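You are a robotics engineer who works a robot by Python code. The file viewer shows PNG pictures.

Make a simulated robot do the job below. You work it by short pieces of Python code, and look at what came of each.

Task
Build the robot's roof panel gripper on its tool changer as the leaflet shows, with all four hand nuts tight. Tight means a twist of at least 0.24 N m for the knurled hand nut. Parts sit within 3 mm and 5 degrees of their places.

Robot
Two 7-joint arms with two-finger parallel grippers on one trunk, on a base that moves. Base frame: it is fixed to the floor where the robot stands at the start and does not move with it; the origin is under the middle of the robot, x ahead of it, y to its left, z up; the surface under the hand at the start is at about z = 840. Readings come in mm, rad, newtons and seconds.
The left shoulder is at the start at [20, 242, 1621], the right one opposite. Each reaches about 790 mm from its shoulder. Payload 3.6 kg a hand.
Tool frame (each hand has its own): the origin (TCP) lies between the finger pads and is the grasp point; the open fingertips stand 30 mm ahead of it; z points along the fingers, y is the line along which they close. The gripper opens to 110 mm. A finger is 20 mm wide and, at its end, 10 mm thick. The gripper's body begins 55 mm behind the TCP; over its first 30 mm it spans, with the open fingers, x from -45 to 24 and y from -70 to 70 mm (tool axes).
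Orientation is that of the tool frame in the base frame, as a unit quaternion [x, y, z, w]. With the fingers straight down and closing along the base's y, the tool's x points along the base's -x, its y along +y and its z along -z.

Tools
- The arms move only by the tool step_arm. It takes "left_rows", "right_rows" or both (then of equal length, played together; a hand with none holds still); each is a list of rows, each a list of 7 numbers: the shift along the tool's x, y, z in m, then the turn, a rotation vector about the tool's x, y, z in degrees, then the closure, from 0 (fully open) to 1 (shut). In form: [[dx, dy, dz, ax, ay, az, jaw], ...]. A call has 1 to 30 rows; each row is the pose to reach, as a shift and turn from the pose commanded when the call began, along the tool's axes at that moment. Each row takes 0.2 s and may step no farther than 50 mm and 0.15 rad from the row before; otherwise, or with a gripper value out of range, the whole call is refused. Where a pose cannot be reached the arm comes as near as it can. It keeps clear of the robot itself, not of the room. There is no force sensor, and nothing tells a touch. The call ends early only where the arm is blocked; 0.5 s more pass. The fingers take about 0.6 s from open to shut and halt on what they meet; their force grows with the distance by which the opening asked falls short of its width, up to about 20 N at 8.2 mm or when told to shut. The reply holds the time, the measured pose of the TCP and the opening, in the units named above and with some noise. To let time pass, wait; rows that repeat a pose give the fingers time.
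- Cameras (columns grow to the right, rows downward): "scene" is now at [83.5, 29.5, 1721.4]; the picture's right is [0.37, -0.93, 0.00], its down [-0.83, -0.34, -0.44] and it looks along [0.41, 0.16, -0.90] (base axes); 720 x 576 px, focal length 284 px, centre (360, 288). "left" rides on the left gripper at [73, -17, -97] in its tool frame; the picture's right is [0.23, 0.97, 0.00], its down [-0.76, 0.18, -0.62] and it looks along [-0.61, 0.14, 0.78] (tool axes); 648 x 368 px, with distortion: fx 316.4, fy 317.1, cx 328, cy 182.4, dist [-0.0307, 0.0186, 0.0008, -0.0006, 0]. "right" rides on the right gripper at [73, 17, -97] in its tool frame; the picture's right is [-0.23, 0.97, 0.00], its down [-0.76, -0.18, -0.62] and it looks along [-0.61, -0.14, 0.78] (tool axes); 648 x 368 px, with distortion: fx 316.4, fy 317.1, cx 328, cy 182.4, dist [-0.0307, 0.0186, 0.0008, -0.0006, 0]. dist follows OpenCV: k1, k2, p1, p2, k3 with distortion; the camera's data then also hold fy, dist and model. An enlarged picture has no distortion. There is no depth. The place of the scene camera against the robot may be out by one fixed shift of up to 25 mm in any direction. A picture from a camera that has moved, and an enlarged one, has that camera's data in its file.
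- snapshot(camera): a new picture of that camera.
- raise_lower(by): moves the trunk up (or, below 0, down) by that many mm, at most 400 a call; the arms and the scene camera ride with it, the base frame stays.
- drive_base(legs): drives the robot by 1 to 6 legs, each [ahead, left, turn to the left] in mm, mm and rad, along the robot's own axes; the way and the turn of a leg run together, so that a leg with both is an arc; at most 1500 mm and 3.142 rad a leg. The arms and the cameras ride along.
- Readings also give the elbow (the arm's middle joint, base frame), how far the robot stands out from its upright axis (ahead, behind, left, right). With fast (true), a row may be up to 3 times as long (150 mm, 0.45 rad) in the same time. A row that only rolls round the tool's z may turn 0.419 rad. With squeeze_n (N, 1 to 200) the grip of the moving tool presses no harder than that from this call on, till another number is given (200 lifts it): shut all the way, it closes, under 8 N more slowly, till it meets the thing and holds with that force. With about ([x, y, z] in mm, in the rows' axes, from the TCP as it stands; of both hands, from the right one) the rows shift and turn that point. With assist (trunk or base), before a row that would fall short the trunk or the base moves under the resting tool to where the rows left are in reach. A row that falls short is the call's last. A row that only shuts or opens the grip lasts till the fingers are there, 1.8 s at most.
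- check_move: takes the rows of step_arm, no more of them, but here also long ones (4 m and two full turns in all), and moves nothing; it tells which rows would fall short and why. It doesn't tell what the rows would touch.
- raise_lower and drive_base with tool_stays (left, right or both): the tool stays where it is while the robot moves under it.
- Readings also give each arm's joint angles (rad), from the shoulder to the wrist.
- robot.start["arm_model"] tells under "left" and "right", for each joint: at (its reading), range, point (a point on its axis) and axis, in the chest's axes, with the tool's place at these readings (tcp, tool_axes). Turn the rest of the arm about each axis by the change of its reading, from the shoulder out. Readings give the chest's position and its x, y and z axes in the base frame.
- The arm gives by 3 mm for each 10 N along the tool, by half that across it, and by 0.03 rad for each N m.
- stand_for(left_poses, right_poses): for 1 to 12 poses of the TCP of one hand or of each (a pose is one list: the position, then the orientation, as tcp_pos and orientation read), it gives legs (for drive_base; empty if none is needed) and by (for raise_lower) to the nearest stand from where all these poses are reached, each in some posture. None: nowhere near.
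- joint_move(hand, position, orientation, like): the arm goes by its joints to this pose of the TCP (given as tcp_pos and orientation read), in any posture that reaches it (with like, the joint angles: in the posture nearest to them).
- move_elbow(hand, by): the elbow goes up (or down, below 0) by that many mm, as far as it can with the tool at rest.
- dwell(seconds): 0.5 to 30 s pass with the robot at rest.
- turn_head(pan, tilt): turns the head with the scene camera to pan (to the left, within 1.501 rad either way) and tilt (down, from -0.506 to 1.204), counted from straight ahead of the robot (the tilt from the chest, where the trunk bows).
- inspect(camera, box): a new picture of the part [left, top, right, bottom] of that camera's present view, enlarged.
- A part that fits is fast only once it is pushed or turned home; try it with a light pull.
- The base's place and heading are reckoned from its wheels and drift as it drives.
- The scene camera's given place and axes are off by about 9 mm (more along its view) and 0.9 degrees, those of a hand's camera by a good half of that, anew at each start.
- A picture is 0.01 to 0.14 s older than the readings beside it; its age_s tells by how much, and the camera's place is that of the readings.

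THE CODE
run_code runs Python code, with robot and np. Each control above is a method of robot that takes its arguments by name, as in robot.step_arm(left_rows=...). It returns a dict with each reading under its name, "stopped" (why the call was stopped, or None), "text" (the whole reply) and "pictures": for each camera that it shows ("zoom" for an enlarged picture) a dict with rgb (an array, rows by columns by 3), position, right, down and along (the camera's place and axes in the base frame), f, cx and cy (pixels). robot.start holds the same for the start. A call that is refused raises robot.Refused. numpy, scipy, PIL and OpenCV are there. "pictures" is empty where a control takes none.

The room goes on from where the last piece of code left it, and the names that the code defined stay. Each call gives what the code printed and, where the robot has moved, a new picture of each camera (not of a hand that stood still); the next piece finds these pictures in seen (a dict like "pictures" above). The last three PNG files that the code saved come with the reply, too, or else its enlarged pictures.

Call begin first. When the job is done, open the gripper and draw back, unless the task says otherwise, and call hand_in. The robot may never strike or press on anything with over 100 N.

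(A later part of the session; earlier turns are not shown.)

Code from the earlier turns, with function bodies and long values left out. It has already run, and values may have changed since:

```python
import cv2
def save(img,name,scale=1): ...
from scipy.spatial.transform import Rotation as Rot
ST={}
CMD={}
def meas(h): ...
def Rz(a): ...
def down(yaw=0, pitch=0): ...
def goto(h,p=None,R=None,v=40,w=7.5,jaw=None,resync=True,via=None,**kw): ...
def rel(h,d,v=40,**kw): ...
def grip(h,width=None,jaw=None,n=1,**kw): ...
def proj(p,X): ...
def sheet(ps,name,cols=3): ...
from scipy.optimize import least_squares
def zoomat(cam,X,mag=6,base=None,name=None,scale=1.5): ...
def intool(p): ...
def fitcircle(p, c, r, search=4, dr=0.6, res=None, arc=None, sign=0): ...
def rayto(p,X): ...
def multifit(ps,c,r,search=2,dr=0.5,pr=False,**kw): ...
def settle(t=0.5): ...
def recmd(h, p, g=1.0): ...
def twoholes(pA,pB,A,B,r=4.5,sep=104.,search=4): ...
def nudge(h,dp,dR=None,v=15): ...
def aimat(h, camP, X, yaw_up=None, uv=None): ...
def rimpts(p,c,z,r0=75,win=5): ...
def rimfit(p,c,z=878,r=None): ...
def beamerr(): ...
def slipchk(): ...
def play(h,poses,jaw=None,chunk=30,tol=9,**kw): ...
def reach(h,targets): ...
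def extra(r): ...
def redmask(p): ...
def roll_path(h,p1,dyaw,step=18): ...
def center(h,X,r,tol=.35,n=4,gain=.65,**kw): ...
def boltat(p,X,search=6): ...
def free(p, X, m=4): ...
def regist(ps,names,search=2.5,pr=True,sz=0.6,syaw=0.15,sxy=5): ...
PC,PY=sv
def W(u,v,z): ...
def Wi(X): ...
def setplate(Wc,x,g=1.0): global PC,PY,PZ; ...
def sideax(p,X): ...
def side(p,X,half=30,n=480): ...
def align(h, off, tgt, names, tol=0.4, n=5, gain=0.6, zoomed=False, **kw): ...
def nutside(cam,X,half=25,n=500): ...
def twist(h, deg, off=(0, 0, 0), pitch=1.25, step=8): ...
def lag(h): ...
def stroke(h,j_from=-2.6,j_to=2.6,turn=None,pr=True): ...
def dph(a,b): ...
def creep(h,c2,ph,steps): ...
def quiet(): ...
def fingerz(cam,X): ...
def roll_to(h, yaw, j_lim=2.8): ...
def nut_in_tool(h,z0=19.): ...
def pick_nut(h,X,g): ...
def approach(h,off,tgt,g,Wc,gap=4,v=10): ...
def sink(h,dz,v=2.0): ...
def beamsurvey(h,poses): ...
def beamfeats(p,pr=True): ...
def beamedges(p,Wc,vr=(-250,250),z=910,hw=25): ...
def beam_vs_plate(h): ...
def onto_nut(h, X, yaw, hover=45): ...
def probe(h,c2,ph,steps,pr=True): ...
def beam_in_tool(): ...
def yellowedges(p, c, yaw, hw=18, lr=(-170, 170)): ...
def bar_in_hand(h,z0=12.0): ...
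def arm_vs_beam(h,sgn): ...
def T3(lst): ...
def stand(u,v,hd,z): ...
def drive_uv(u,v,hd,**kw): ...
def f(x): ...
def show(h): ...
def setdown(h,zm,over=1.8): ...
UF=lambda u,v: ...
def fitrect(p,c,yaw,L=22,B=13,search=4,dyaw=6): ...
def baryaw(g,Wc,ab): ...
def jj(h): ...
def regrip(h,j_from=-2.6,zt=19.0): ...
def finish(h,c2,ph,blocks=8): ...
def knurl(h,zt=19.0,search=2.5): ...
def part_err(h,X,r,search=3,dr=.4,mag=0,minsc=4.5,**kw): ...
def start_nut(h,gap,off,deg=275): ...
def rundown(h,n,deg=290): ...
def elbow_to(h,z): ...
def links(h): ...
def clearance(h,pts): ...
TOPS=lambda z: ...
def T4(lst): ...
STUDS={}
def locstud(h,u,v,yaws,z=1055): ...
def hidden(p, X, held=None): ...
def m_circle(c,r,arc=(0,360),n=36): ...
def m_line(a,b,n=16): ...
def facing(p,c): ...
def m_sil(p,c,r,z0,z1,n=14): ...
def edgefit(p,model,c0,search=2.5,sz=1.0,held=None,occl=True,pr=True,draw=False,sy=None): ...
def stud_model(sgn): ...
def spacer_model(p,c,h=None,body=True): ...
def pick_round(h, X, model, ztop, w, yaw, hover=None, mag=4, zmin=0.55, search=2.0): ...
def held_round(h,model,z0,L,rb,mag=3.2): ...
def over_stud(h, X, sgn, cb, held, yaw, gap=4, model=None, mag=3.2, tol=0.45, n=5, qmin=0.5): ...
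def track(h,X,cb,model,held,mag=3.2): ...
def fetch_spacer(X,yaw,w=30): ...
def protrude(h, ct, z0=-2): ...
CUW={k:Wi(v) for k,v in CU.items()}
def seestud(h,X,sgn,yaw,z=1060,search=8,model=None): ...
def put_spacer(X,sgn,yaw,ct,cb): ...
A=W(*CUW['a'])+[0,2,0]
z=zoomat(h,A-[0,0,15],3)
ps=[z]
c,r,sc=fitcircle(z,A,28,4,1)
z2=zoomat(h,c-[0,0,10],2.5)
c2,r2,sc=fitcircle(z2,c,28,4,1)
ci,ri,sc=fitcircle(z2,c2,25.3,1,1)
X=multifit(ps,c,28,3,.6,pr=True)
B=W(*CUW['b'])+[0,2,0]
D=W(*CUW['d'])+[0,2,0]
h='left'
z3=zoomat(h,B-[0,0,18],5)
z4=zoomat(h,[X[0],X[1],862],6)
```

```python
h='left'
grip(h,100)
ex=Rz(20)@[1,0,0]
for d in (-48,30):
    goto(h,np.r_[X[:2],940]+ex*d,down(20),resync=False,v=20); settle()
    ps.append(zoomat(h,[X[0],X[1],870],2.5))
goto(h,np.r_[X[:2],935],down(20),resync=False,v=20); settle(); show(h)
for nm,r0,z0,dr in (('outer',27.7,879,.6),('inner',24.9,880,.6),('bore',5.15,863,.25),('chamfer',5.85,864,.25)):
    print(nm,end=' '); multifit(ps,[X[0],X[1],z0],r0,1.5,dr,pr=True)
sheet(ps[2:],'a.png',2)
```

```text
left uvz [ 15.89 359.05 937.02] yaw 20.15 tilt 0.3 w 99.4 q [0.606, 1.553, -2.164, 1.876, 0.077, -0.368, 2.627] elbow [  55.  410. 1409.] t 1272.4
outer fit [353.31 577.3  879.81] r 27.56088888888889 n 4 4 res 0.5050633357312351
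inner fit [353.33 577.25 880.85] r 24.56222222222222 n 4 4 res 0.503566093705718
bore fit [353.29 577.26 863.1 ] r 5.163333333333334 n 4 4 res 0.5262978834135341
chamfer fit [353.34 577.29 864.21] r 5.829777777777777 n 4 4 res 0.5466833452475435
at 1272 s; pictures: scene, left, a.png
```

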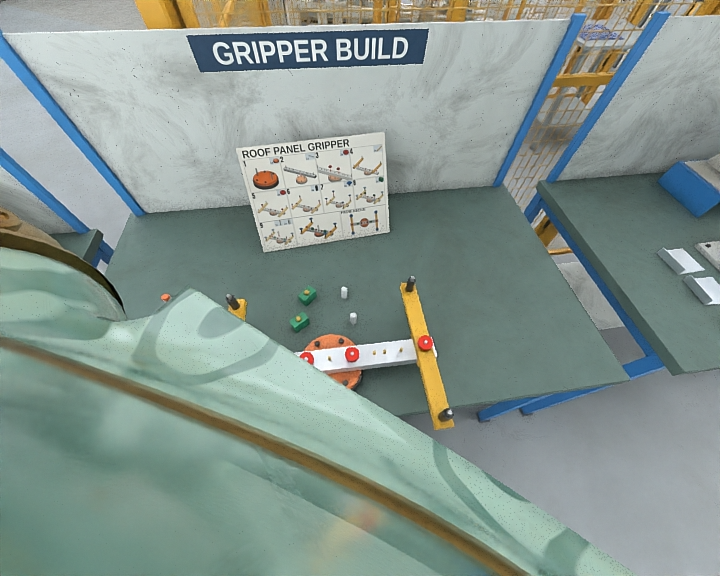

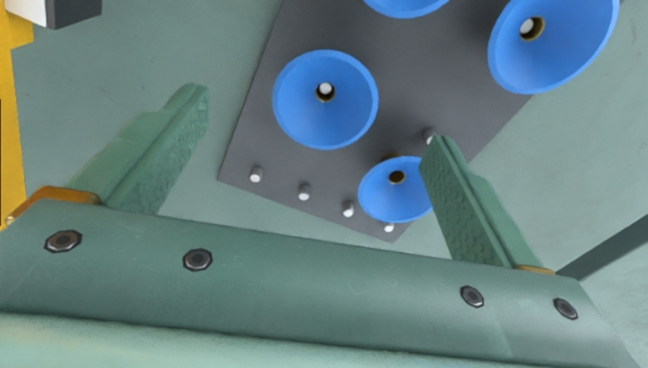

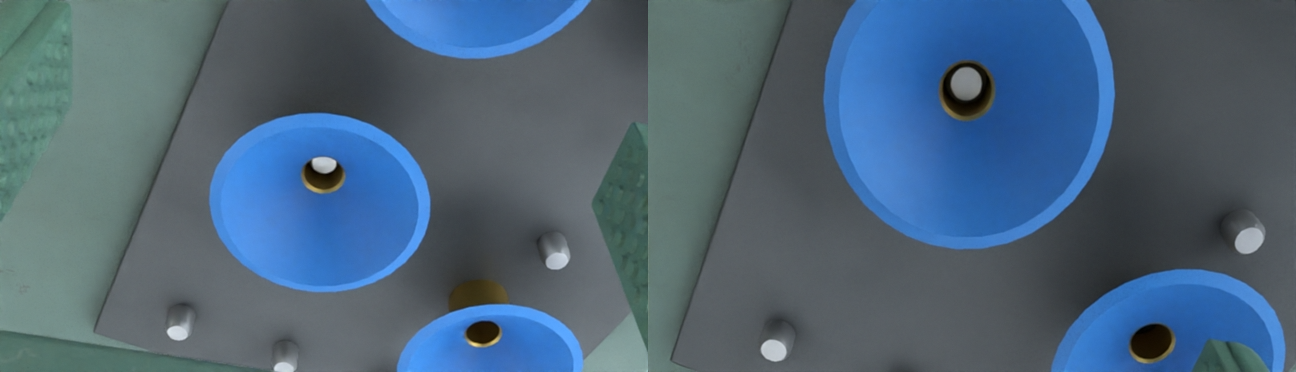

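```python
CUPC=[(27.56,-1.04,60),(24.56,0,40),(5.83,-16.64,28),(5.16,-17.75,20)]; CUPH=33.9
def cuppts(c,up):
    up=up/np.linalg.norm(up); e1=np.cross([0,1.,0],up); e1/=np.linalg.norm(e1); e2=np.cross(up,e1); X=[];T=[];K=[]
    for k,(r,dz,n) in enumerate(CUPC):
        t=np.linspace(0,2*np.pi,n,endpoint=False)[:,None]
        X.append(c+up*dz+r*(np.cos(t)*e1+np.sin(t)*e2)); T.append(-np.sin(t)*e1+np.cos(t)*e2); K+= [k]*n
    return np.vstack(X),np.vstack(T),np.array(K)
def cupfit(p,c0,up0,stilt=3.0,sz=2.0,draw=False,pr=True,coarse=True):
    c=np.array(c0,float); up=np.array(up0,float); c0=c.copy(); up0=up.copy()
    im=cv2.GaussianBlur(p['rgb'].astype(np.float32),(0,0),1.0); H_,W_=im.shape[:2]
    if coarse:
        cc,rr,sc=fitcircle(p,c+up*CUPC[0][1],27.56,4,1.0); o=p['position']; cc=o+(cc-o)*27.56/rr; c=cc-up*CUPC[0][1]
        cb_,rb,sb=fitcircle(p,c+up*CUPC[2][1],5.83,3,0); u2=c-cb_; up=u2/np.linalg.norm(u2)
    for it,sr in enumerate([1.0,.6,.4,.3]):
        X,T,K=cuppts(c,up); uv=proj(p,X); t=proj(p,X+T*.1)-uv; t/=np.linalg.norm(t,axis=1)[:,None]; nrm=np.c_[-t[:,1],t[:,0]]
        sc=p['f']/np.linalg.norm(X-p['position'],axis=1); srk=np.where(K>=2,min(sr,.3),sr)
        ok=(uv[:,0]>4)&(uv[:,0]<W_-4)&(uv[:,1]>4)&(uv[:,1]<H_-4)
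        k=np.linspace(-1,1,41)[None,:]*srk[:,None]; S=uv[:,None,:]+nrm[:,None,:]*(k[:,:,None]*sc[:,None,None])-.5
        f=lambda d:cv2.remap(im,(S[...,0]+d*nrm[:,None,0]).astype(np.float32),(S[...,1]+d*nrm[:,None,1]).astype(np.float32),cv2.INTER_LINEAR,borderMode=cv2.BORDER_REPLICATE)
        G=np.linalg.norm(f(.7)-f(-.7),axis=2); j=G.argmax(1); good=ok&(G.max(1)>2)&(j>0)&(j<40); off=k[np.arange(len(j)),j]*sc
        def res(x):
            u=up+[x[3],x[4],0]; Xn=cuppts(c+x[:3],u)[0]
            return np.r_[(np.sum((proj(p,Xn)-uv)*nrm,1)-off)[good]/sc[good]/.06,(c[2]+x[2]-c0[2])/sz,np.degrees(u[:2]-up0[:2])/stilt]
        s=least_squares(res,np.zeros(5),loss='cauchy',f_scale=4 if it==0 else 1.5,x_scale=[1,1,1,.03,.03]); c=c+s.x[:3]; up=up+[s.x[3],s.x[4],0]; up/=np.linalg.norm(up)
    r=np.abs(s.fun[:-3])*.06; q=(r<.15).sum()/len(X)
    if pr: print('cupfit top',c,'lean deg',np.degrees(up[:2]),'bottom',c-up*CUPH,'q %.2f med %.3f'%(q,np.median(r)))
    out=None
    if draw:
        out=p['rgb'].copy()
        for (u,v),g_ in zip(proj(p,cuppts(c,up)[0]),good): cv2.circle(out,(int(16*(u-.5)),int(16*(v-.5))),16,(255,0,255) if g_ else (0,255,255),-1,cv2.LINE_AA,4)
    return c,up,q,out
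UP=np.array([0,0,1.])
for p in ps: cupfit(p,[353.3,577.3,880.85],UP)
def pick_cup(h,X,yaw,ztop=12,w=70):
    g=zoomat(h,X-[0,0,8],2.5); X,up,q_,_=cupfit(g,X,UP,stilt=.5,sz=1); assert q_>.5
    recmd(h,g,.8); grip(h,w); goto(h,[X[0],X[1],X[2]+38],down(yaw),resync=False,v=18); settle()
    for i in range(3):
        g=zoomat(h,X-[0,0,8],2.2); X,up,q_,_=cupfit(g,X,UP,stilt=.5,sz=1); assert q_>.5
        e=X-g['T'][0]; print('in tool',g['T'][1].T@e)
        if np.linalg.norm(e[:2])<.9: break
        nudge(h,np.r_[e[:2]*.7,0]); settle()
    nudge(h,np.r_[e[:2]*.4,0]); rel(h,[0,0,e[2]+ztop],v=7); settle()
    g=zoomat(h,X-[0,0,4],2); X,up,q_,im=cupfit(g,X,UP,stilt=.5,sz=1,draw=True); print('in tool',g['T'][1].T@(X-g['T'][0]))
    return X,g,im
X,g,im=pick_cup('left',np.array([353.3,577.3,880.85]),20); show('left'); save(im,'a.png',1.5)
```

```text
cupfit top [352.97 577.61 881.84] lean deg [ 0.11 -0.02] bottom [352.9  577.63 847.94] q 0.80 med 0.046
cupfit top [353.59 577.92 880.56] lean deg [-0.07 -0.01] bottom [353.63 577.92 846.66] q 0.90 med 0.038
cupfit top [353.16 576.8  881.03] lean deg [-0.02  0.05] bottom [353.17 576.77 847.13] q 0.88 med 0.037
cupfit top [353.52 576.83 879.75] lean deg [0.06 0.07] bottom [353.48 576.79 845.85] q 0.78 med 0.038
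cupfit top [353.71 577.08 881.43] lean deg [-0.18 -0.01] bottom [353.82 577.09 847.53] q 0.91 med 0.045
cupfit top [353.82 577.26 879.9 ] lean deg [0.08 0.09] bottom [353.77 577.2  846.  ] q 0.92 med 0.039
in tool [ 1.38 -0.   37.79]
cupfit top [353.97 577.26 879.39] lean deg [-0.07  0.05] bottom [354.01 577.23 845.49] q 0.89 med 0.038
in tool [ 0.45 -0.25 37.61]
cupfit top [354.25 577.52 880.44] lean deg [-0.1  -0.04] bottom [354.31 577.54 846.54] q 0.91 med 0.042
in tool [-0.23 -0.25 12.79]
left uvz [ 15.18 361.22 894.22] yaw 20.15 tilt 0.3 w 69.3 q [0.41, 1.408, -2.021, 1.717, -0.086, -0.346, 2.833] elbow [  61.  393. 1367.] t 1278.1
at 1278 s; pictures: scene, left, a.png
```

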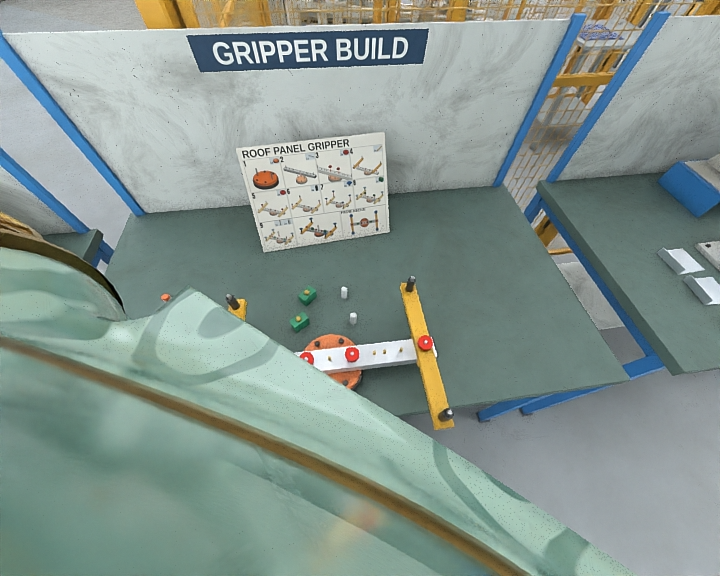

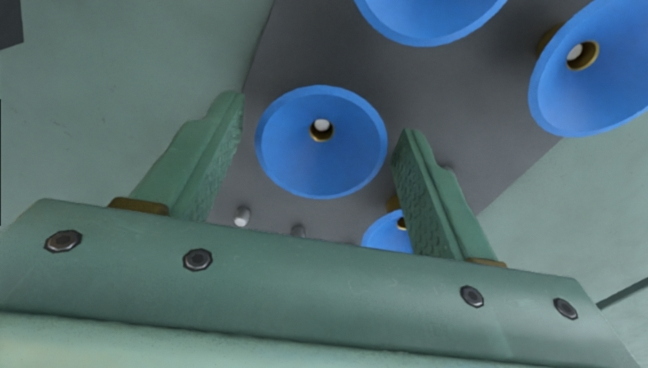

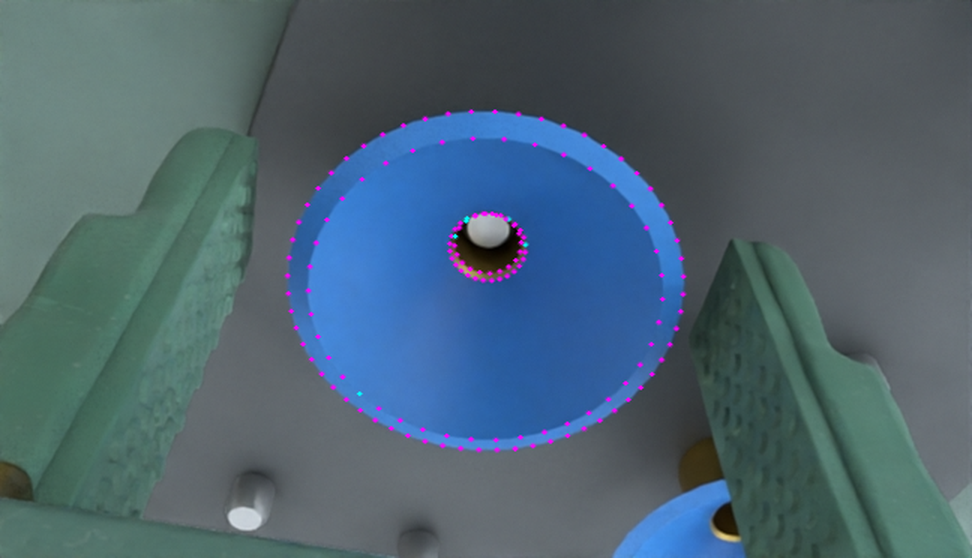

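```python
def held_cup(h,c0=(0,0,12.5),mag=2):
    g=zoomat(h,meas(h)[0]+meas(h)[1]@[0,0,c0[2]+4],mag); t=intool(g)
    c,up,q_,im=cupfit(t,c0,[0,0,-1.],stilt=10,sz=4,draw=True); assert q_>.45
    print('   w',ST[h+'_gripper_width'])
    return c,up,c-up*CUPH,im
h='left'
grip(h,jaw=1.0); settle(); ct,cu,cb,im0=held_cup(h)
rel(h,[0,0,16],v=3); settle(); ct,cu,cb,im1=held_cup(h)
sheet([im0,im1],'a.png',2)
```

```text
cupfit top [-0.07 -0.21 12.59] lean deg [-0.08 -0.14] bottom [-0.03 -0.13 46.49] q 0.89 med 0.044
   w 53.1
cupfit top [-0.03 -0.22 12.52] lean deg [-0.2  -0.21] bottom [ 0.09 -0.1  46.42] q 0.81 med 0.050
   w 53.1
at 1282 s; pictures: scene, left, a.png
```

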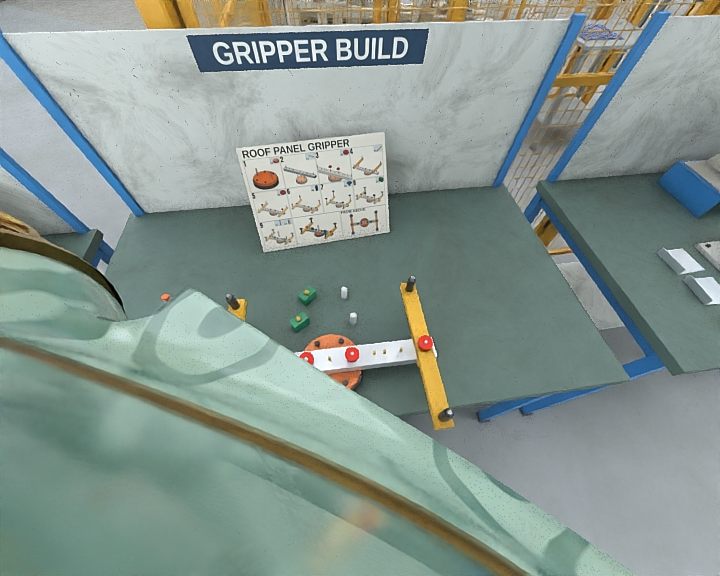

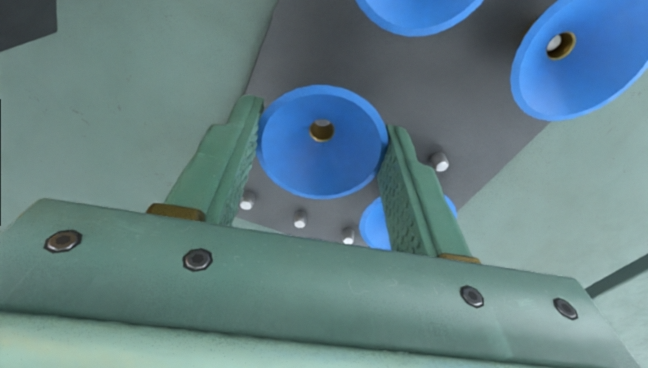

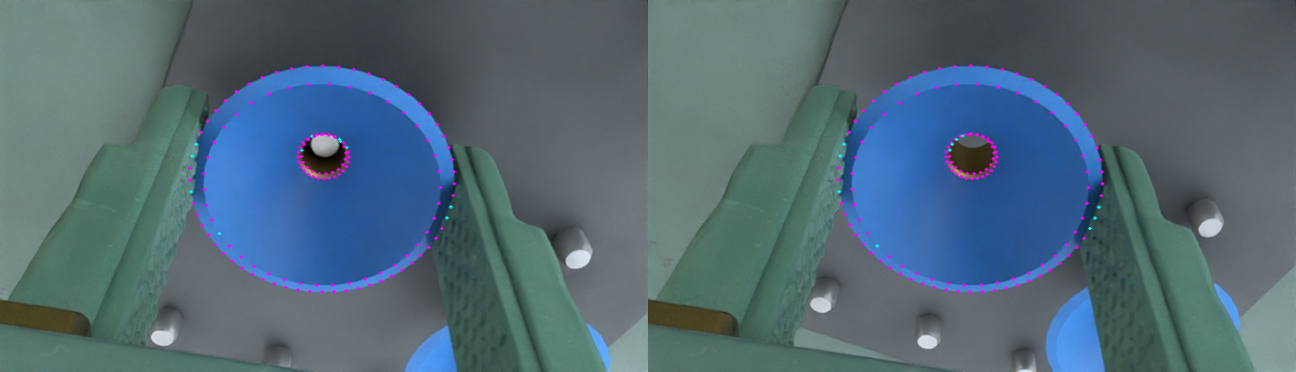

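```python
def post_model(sgn):
    def model(p,c):
        ex=Rz(PY)@[sgn,0,0]; ey=Rz(PY)@[0,1,0]; s_=c-[0,0,PR]; b=s_-[0,0,40]; a=facing(p,c)[0]
        parts=[m_circle(c,3.8,n=16),m_circle(s_,10,(a-140,a+140),36),m_circle(b,10,(a-75,a+75),24)]+m_sil(p,c,10,b[2]+3,s_[2]-2,20)
        L=[m_line(b-ex*35+s*18*ey,b+ex*18+s*18*ey,18) for s in(1,-1)]+[m_line(b+ex*20-16*ey,b+ex*20+16*ey,16)]
        out=[]
        for X,T in L:
            Q=p['position']+(X-p['position'])*np.linspace(.6,.99,60)[:,None,None]; vis=~((np.linalg.norm(Q[...,:2]-c[:2],axis=2)<11.2)&(Q[...,2]<c[2]+1)).any(0); out.append((X[vis],T[vis]))
        return parts+out
    return model
PR=11.5
def cup_occ(ct): return [(ct[0],ct[1],27.6,ct[2],ct[2]+2),(ct[0],ct[1],20,ct[2],ct[2]+9),(ct[0],ct[1],11,ct[2],ct[2]+CUPH)]
h='left'
rel(h,[0,0,30],v=10); goto(h,np.r_[CMD[h][0][:2],1095],None,resync=False,v=30)
goto(h,W(90,230,1095),down(-10),resync=False,v=35); show(h)
S=STUDS['RF']
print(reach(h,[(W(100,-60,1095),down(-30)),(np.r_[S[:2],1095],down(-30)),(np.r_[S[:2],1010],down(-30))]))
goto(h,np.r_[S[:2],1095],down(-30),resync=False,via=[(W(100,-60,1095),down(-30))],v=35); settle(); show(h)
g=zoomat(h,S-[0,0,20],4); c,q_,im=edgefit(g,post_model(1),S,search=3,sz=1.5,held=cup_occ(ct),draw=True); print(Wi(c))
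print(fitcircle(g,c,3.8,1.5,.3))
save(im,'a.png',1.5)
```

```text
left uvz [  90.82  228.56 1093.42] yaw -9.98 tilt 0.2 w 53.1 q [-0.463, 2.063, -0.672, 2.334, 1.002, -0.52, 1.702] elbow [  98.  337. 1550.] t 1286.6
every row is in reach
left uvz [ 157.1  -217.29 1092.22] yaw -30.02 tilt 0.2 w 53.1 q [0.867, 0.267, -0.883, 1.307, 1.536, -2.166, 1.541] elbow [  88.   63. 1257.] t 1291.8
edgefit [545.96  14.41 981.22] inliers 98/146 med 0.043
[ 156.58 -217.03  981.74]
(array([546.01,  14.  , 981.22]), np.float64(3.8267419962335216), 11.999538844667843)
at 1292 s; pictures: scene, left, a.png
```

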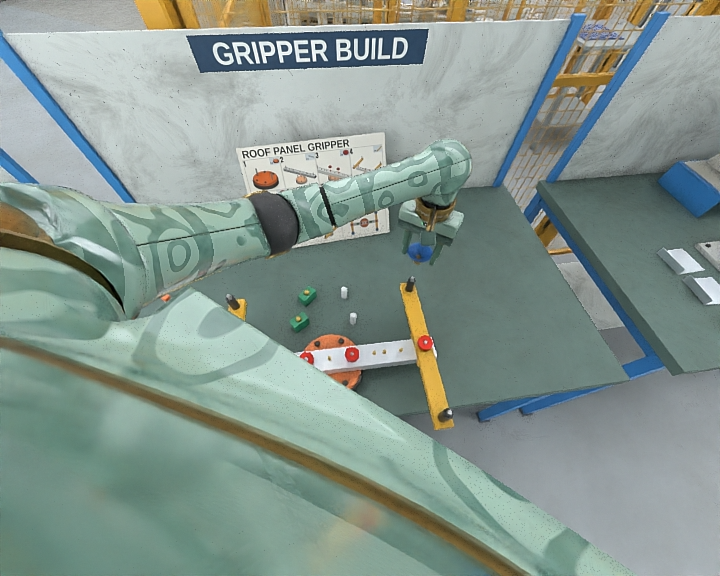

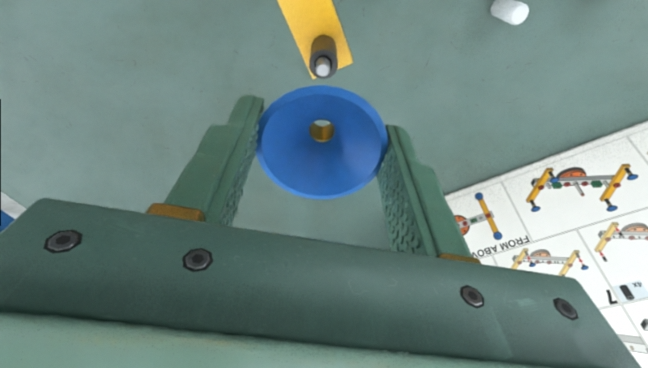

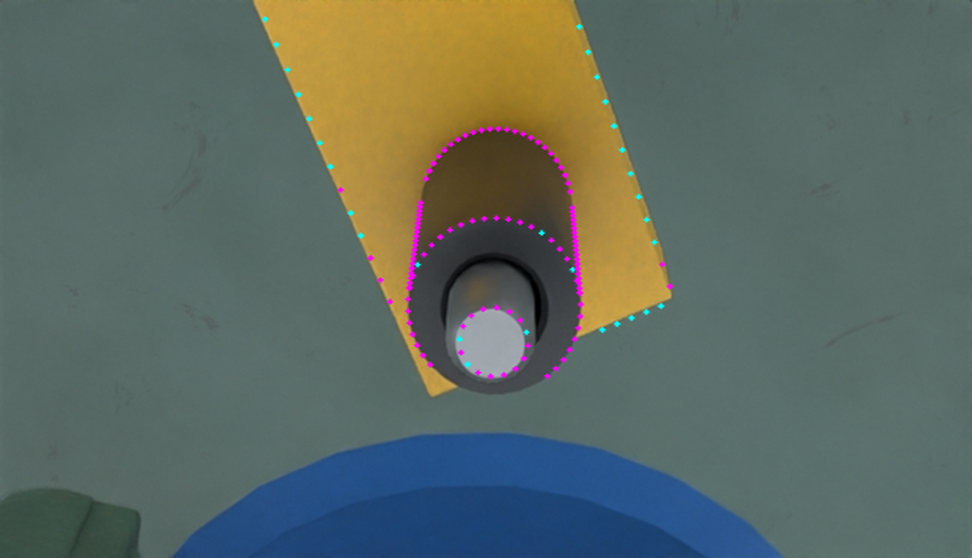

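```python
def post_only(p,c):
    s_=c-[0,0,PR]; b=s_-[0,0,40]; a=facing(p,c)[0]
    return [m_circle(s_,10,(a-140,a+140),36),m_circle(b,10,(a-75,a+75),40)]+m_sil(p,c,10,b[2]+2,s_[2]-2,30)
def cup_look(h,S,sgn,ct):
    g=zoomat(h,S-[0,0,20],4); c,q_,im=edgefit(g,post_only,S,search=4,sz=1.5,held=cup_occ(ct),draw=True); assert q_>.5
    t,r,sc=fitcircle(g,c,3.8,1.5,.15); d=(t-c)*[1,1,0]; print('tip off spacer',d,'sc %.1f'%sc); assert np.linalg.norm(d)<1.3
    return c,d,im
def cup_over(h,c,d,yaw,ct,cb,gap=4,tol=.4):
    R=down(yaw); goto(h,c+d+[0,0,20]-R@cb,R,resync=False,v=20); settle()
    g=zoomat(h,c-[0,0,35],3.2); c,q_,_=edgefit(g,post_only,c,search=3,sz=1.5,held=cup_occ(ct)); assert q_>.5
    Tp,TR=g['T']; e=c+d-(Tp+TR@cb); dR=Rot.from_rotvec(np.cross(TR[:,2],[0,0,-1.])*.7).as_matrix()
    nudge(h,np.r_[e[:2]*.8,0],dR); rel(h,[0,0,e[2]+gap],v=6); settle()
    for i in range(5):
        g=zoomat(h,c-[0,0,35],3.2); c,q_,im=edgefit(g,post_only,c,search=2,sz=.5,held=cup_occ(ct),draw=True); assert q_>.5
        Tp,TR=g['T']; e=c+d-(Tp+TR@cb); print('  err',e,'tilt',TR[:2,2]*1000)
        if np.linalg.norm(e[:2])<tol or i==4: break
        nudge(h,np.r_[e[:2]*.6,0]); settle()
    return c,e,im
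h='left'
ct,cu,cb,_=held_cup(h,ct)
c,d,im0=cup_look(h,c,1,ct)
c,e,im1=cup_over(h,c,d,-30,ct,cb); show(h)
sheet([im0,im1],'a.png',2)
```

```text
cupfit top [-0.26 -0.16 12.76] lean deg [-0.04 -0.1 ] bottom [-0.24 -0.1  46.66] q 0.80 med 0.055
   w 53.1
edgefit [545.98  14.41 980.99] inliers 128/136 med 0.042
tip off spacer [ 0.08 -0.44  0.  ] sc 12.1
edgefit [545.71  14.92 981.01] inliers 96/97 med 0.039
edgefit [545.36  14.12 981.38] inliers 70/70 med 0.028
  err [-0.52  0.09 -4.77] tilt [-2.38  3.7 ]
edgefit [546.25  13.87 979.9 ] inliers 67/67 med 0.023
  err [ 0.42  0.27 -4.62] tilt [-1.79  3.44]
edgefit [546.11  14.2  979.69] inliers 68/68 med 0.020
  err [ 0.19 -0.46 -5.41] tilt [-2.52  3.57]
edgefit [546.19  14.18 979.53] inliers 68/68 med 0.021
  err [ 0.26 -0.42 -5.62] tilt [-2.49  3.53]
edgefit [546.    14.13 979.98] inliers 74/74 med 0.035
  err [-0.17  0.6  -5.1 ] tilt [-1.23  4.44]
left uvz [ 156.78 -218.67 1031.82] yaw -29.91 tilt 0.3 w 53.1 q [0.81, 0.222, -0.901, 1.155, 1.349, -1.944, 1.354] elbow [  72.   56. 1241.] t 1299.6
at 1300 s; pictures: scene, left, a.png
```

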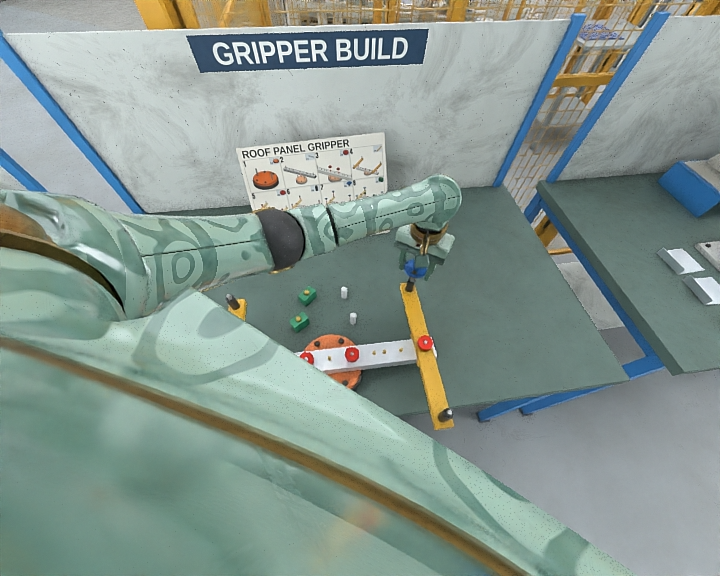

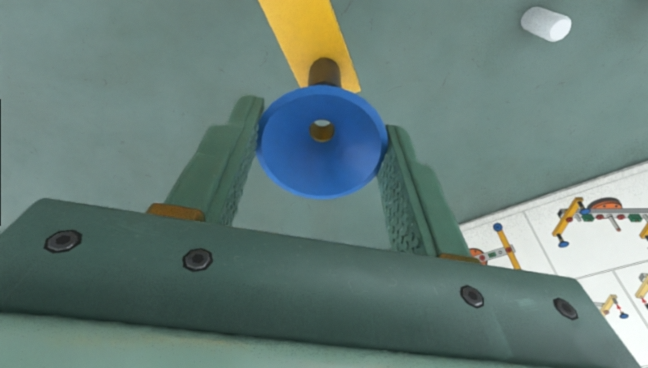

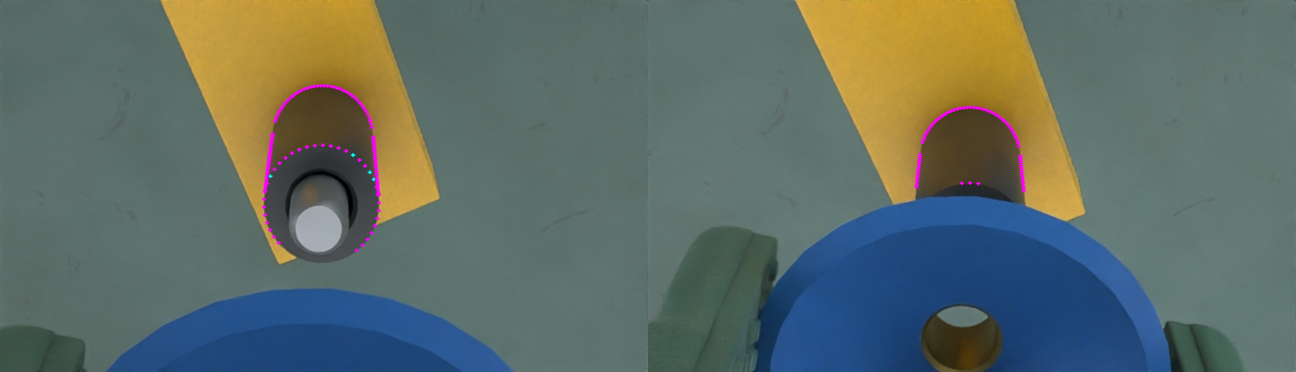

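```python
def cup_state(h,c,ct):
    # one picture: the cup in the hand and its height over the spacer
    g=zoomat(h,meas(h)[0]+meas(h)[1]@[0,0,32],1.9); t=intool(g)
    ct,cu,q_,im=cupfit(t,ct,[0,0,-1.],stilt=10,sz=4,draw=True); cb=ct-cu*CUPH
    c2,q2,_=edgefit(g,post_only,c,search=2,sz=.6,held=cup_occ(ct),pr=False); Tp,TR=g['T']; b=Tp+TR@cb
    print('   bottom over spacer',b-(c2-[0,0,PR]),'q %.2f'%q2,'post',c2)
    return ct,cu,(b-(c2-[0,0,PR]))[2],im
h='left'
c=np.array([546.0,14.3,980.8])
sink(h,9,1.5); ct,cu,gp,im0=cup_state(h,c,ct)
assert abs(np.degrees(cu[0]))<3
sink(h,5,1.5); ct,cu,gp,im1=cup_state(h,c,ct)
sheet([im0,im1],'a.png',2)
```

```text
asked 9.0 got 8.8 cmd-meas [ 0.88 -0.13  3.78]
cupfit top [-0.16 -0.2  12.58] lean deg [-0.24 -0.09] bottom [-0.02 -0.15 46.47] q 0.86 med 0.053
   bottom over spacer [-1.16 -0.14  7.17] q 1.00 post [546.83  14.04 980.62]
asked 5.0 got 3.5 cmd-meas [ 1.38 -1.33  2.28]
cupfit top [-0.24 -0.15 12.73] lean deg [-0.09 -0.04] bottom [-0.18 -0.13 46.63] q 0.86 med 0.056
   bottom over spacer [-0.87 -0.17  3.3 ] q 1.00 post [545.87  14.76 980.67]
at 1304 s; pictures: scene, left, a.png
```

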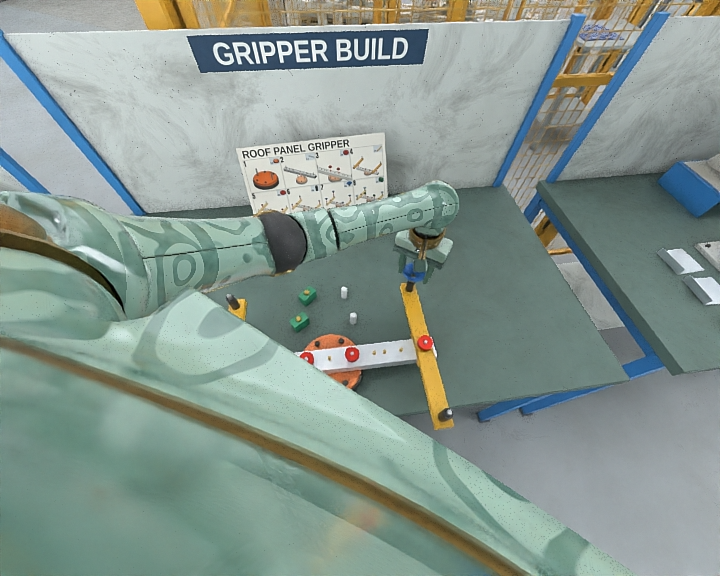

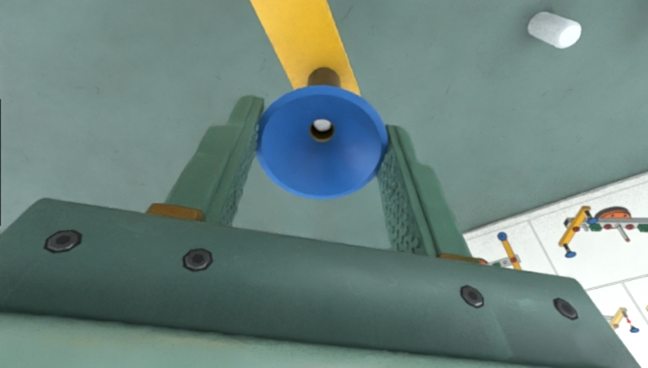

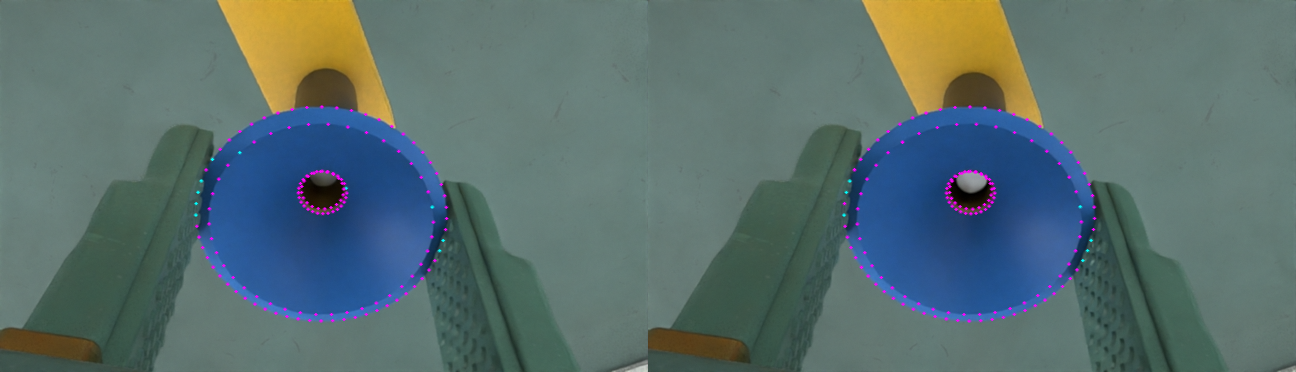

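```python
def tipdepth(h,ct,cu):
    g=zoomat(h,meas(h)[0]+meas(h)[1]@(ct-cu*19),6); t=intool(g); o=t['position']
    cc,_,s0=fitcircle(t,ct-cu*16.64,5.83,1,0)
    c,r,sc=fitcircle(t,cc-cu*6,3.8,3,0,arc=(110,225)); k=(cc[0]-o[0])/(c[0]-o[0]); X=o+(c-o)*k
    print('   tip below chamfer %.1f (sc %.1f %.1f) -> in bore %.1f'%(X[2]-cc[2],s0,sc,CUPH-16.64-(X[2]-cc[2]))); return CUPH-16.64-(X[2]-cc[2]),g['rgb']
h='left'
_,i0=tipdepth(h,ct,cu)
sink(h,4,1); ct,cu,gp,im0=cup_state(h,c,ct); _,i1=tipdepth(h,ct,cu)
sink(h,2.5,1); ct,cu,gp,im1=cup_state(h,c,ct); _,i2=tipdepth(h,ct,cu)
sheet([i0,i1,i2,im1],'a.png',2)
```

```text
tip below chamfer 7.2 (sc 11.3 15.4) -> in bore 10.1
asked 4.0 got 2.1 cmd-meas [ 1.18 -0.53  0.38]
cupfit top [-0.2  -0.14 12.72] lean deg [0.25 0.11] bottom [-0.35 -0.21 46.62] q 0.80 med 0.050
   bottom over spacer [-1.15 -0.11  0.73] q 1.00 post [546.41  14.13 981.16]
   tip below chamfer 3.5 (sc 10.8 19.6) -> in bore 13.8
asked 2.5 got 0.1 cmd-meas [ 1.08 -0.13 -2.02]
cupfit top [-0.19 -0.13 12.71] lean deg [0.21 0.1 ] bottom [-0.31 -0.19 46.61] q 0.82 med 0.057
   bottom over spacer [-1.05 -0.1   0.36] q 1.00 post [546.39  13.75 981.41]
   tip below chamfer 3.5 (sc 10.8 19.5) -> in bore 13.8
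at 1307 s; pictures: scene, a.png
```

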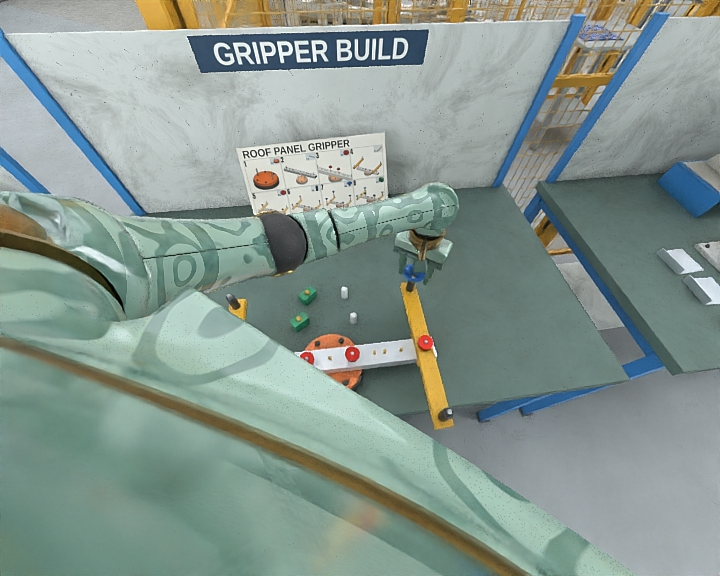

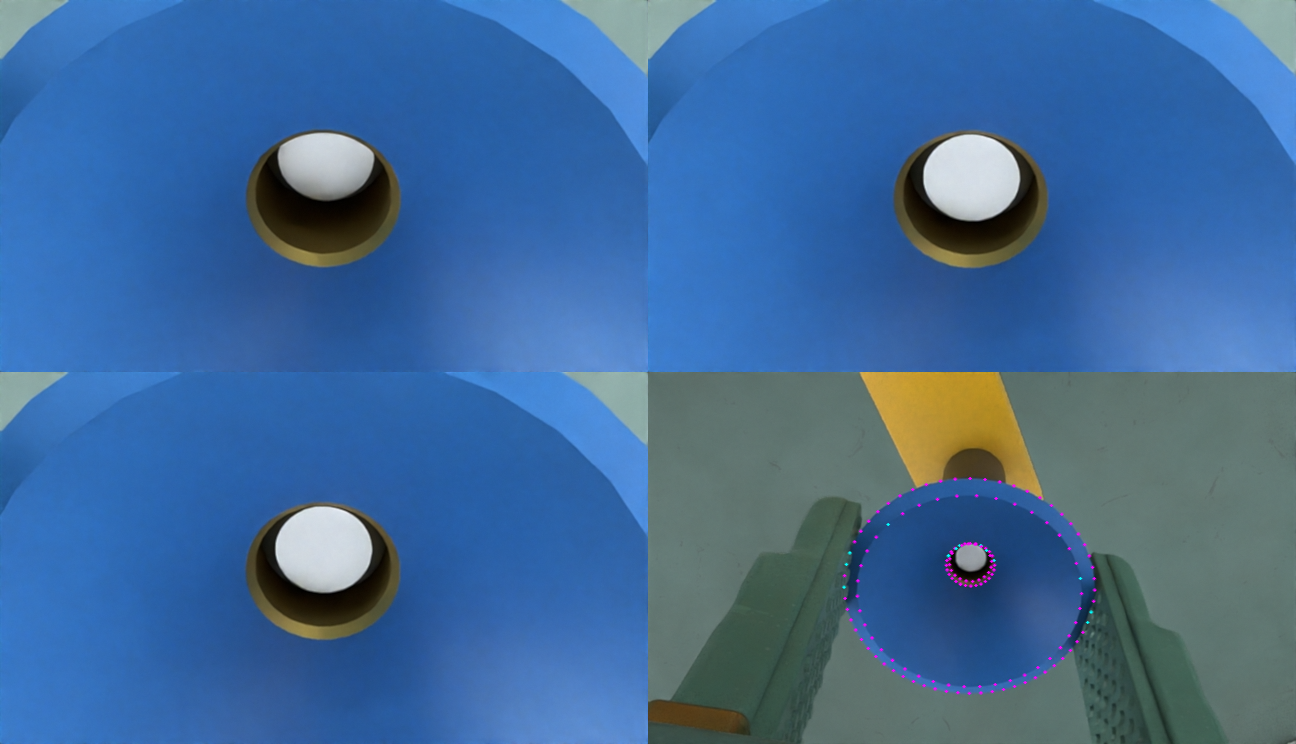

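```python
h='left'
sink(h,-5,1.5); ct,cu,gp,im0=cup_state(h,c,ct); tipdepth(h,ct,cu)
sink(h,-2.5,1); ct,cu,gp,im0=cup_state(h,c,ct); tipdepth(h,ct,cu)
quiet()
```

```text
asked -5.0 got 0.8 cmd-meas [1.28 0.37 3.78]
cupfit top [-0.23 -0.13 12.76] lean deg [0.18 0.21] bottom [-0.34 -0.25 46.66] q 0.80 med 0.056
   bottom over spacer [-1.09 -0.07  0.48] q 1.00 post [546.33  13.32 980.86]
   tip below chamfer 3.5 (sc 10.8 19.7) -> in bore 13.8
asked -2.5 got -0.1 cmd-meas [1.28 0.27 6.18]
cupfit top [-0.15 -0.17 12.62] lean deg [0.17 0.16] bottom [-0.25 -0.26 46.52] q 0.81 med 0.051
   bottom over spacer [-1.28  0.01  0.87] q 1.00 post [546.49  13.35 980.72]
   tip below chamfer 3.5 (sc 11.0 19.9) -> in bore 13.8
at 1310 s; pictures: scene, a.png
```

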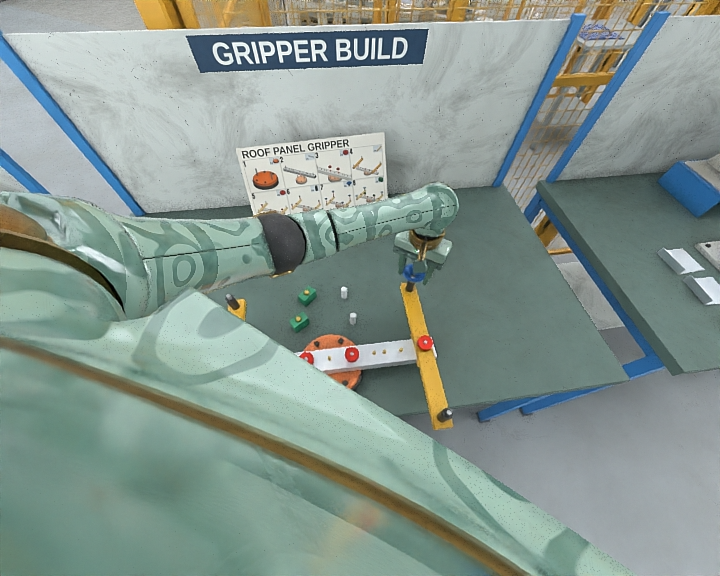

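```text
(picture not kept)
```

```python
h='left'
sink(h,-1.5,1); ct,cu,gp,im0=cup_state(h,c,ct); tipdepth(h,ct,cu)
quiet()
```

```text
asked -1.5 got -0.1 cmd-meas [1.18 0.07 7.58]
cupfit top [-0.2  -0.16 12.72] lean deg [0.29 0.22] bottom [-0.37 -0.29 46.62] q 0.80 med 0.047
   bottom over spacer [-1.06 -0.03  0.29] q 1.00 post [546.38  13.54 981.28]
   tip below chamfer 3.5 (sc 10.1 18.3) -> in bore 13.8
at 1311 s; pictures: scene, a.png
```

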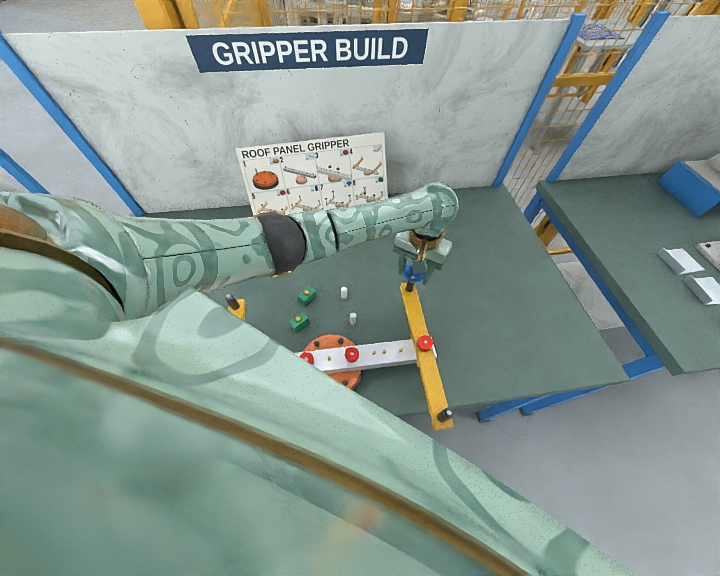

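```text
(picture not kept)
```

```python
h='left'
rel(h,[0,0,-4.8],v=1.5); grip(h,72); rel(h,[0,0,20],v=8); rel(h,[0,0,60],v=20); settle(); show(h)
g=zoomat(h,np.r_[c[:2],995],3); X1,up,q_,im=cupfit(g,np.r_[c[:2],1003.5],UP,draw=True); print(Wi(X1)); CUPS={'RF':X1}
save(im,'a.png')
C=W(*CUW['c'])+[0,2,0]
print(reach(h,[(W(100,-60,1100),down(-30)),(W(90,230,1100),down(-10)),(np.r_[C[:2],1040],down(20)),(np.r_[C[:2],890],down(20))]))
Bq=W(*CUW['b'])+[0,2,0]
for yw in (20,35,50):
    print(yw,reach(h,[(W(100,-60,1100),down(-30)),(W(90,230,1100),down(-10)),(np.r_[Bq[:2],1040],down(yw)),(np.r_[Bq[:2],890],down(yw))]))
```

```text
left uvz [ 156.57 -217.64 1096.82] yaw -30.02 tilt 0.2 w 72.3 q [0.873, 0.264, -0.876, 1.307, 1.545, -2.18, 1.545] elbow [  88.   62. 1257.] t 1315.5
cupfit top [ 544.44   13.83 1005.53] lean deg [ 0.03 -0.04] bottom [544.42  13.85 971.63] q 0.88 med 0.047
[ 155.02 -217.48 1006.05]
every row is in reach
20 every row is in reach
35 every row is in reach
50 every row is in reach
at 1316 s; pictures: scene, left, a.png
```

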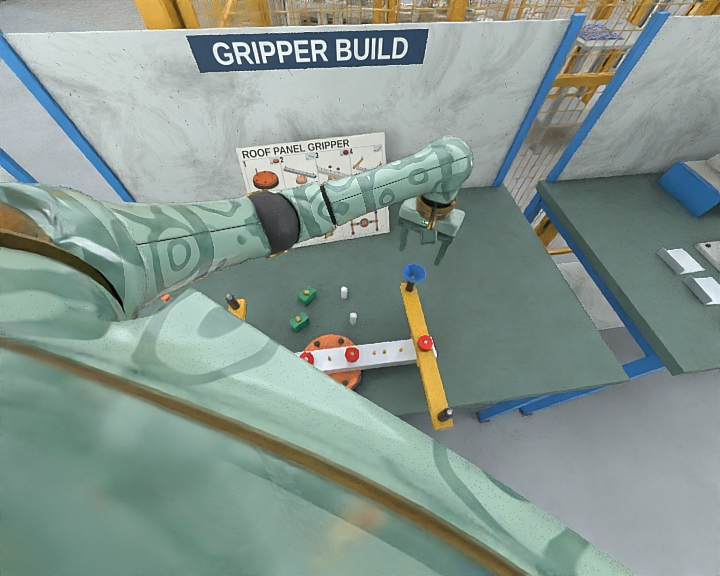

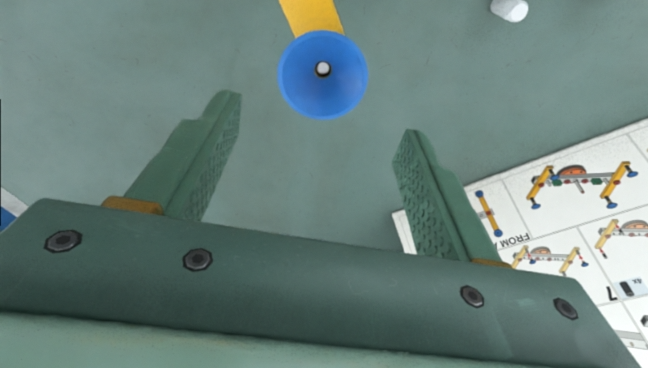

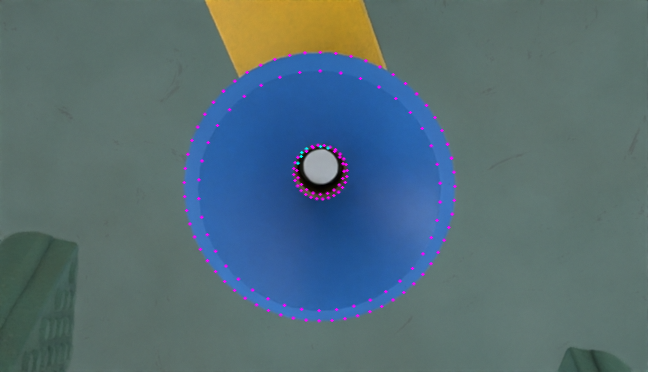

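```python
h='left'
goto(h,W(100,-20,1110),down(-30),resync=False)
show('right')
Xs=W(155,-220,972)
for camP in (W(10,-400,1010),W(-20,-380,1010),W(60,-440,1010)):
    p,R,ang=aimat('right',camP,Xs); print(Wi(p),ang,reach('right',[(p+[0,0,30],R),(p,R)]))
```

```text
right uvz [-335.24 -602.42 1068.42] yaw -40.86 tilt 0.3 w 43.8 q [0.513, 1.312, -0.892, 1.672, 1.709, -1.457, 0.867] elbow [-574. -482. 1364.] t 1317.4
[  91.31 -308.89 1020.72] [61.3 58.1] every row is in reach
[  74.14 -302.29 1021.21] [52.58 58.33] every row is in reach
[ 113.99 -330.54 1021.41] [76.79 58.43] right hand would fall short: row 7, 8 (row 7: the arm is stretched; short by 48.0 mm and 0.209 rad; the last pose is in reach with the trunk moved by -200.0 mm; with assist the robot looks for a place from which the rows are in reach)
at 1317 s; pictures: scene, left
```

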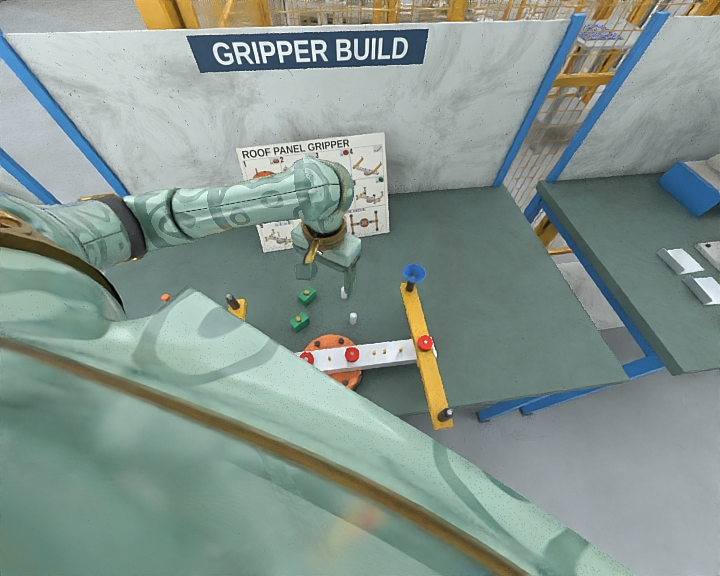

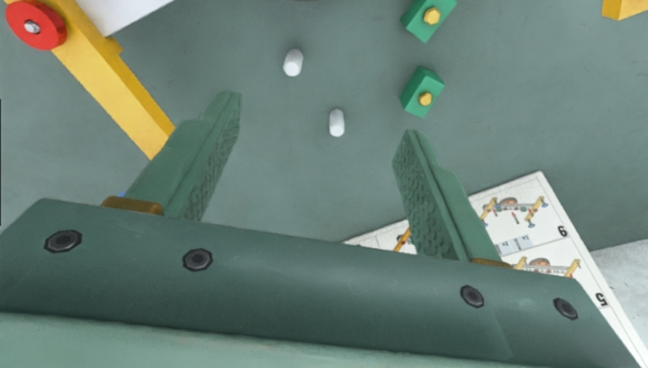

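```python
RPARK=(CMD['right'][0].copy(),CMD['right'][1].copy())
p,R,ang=aimat('right',W(0,-410,1005),Xs); print(Wi(p),ang)
goto('right',p,R,via=[(p+[-20,-20,40],R)]); settle(); show('right')
g=zoomat('right',Xs+[0,0,0],4.5)
save(side(g,Xs,45,720),'a.png')
```

```text
[  81.7  -319.73 1019.25] [60.92 59.78]
right uvz [  80.6  -320.87 1019.42] yaw 61.06 tilt 59.8 w 43.8 q [0.812, 0.031, -0.724, 0.51, 2.079, -1.405, -1.379] elbow [-249. -356. 1239.] t 1323.0
at 1323 s; pictures: scene, right, a.png
```

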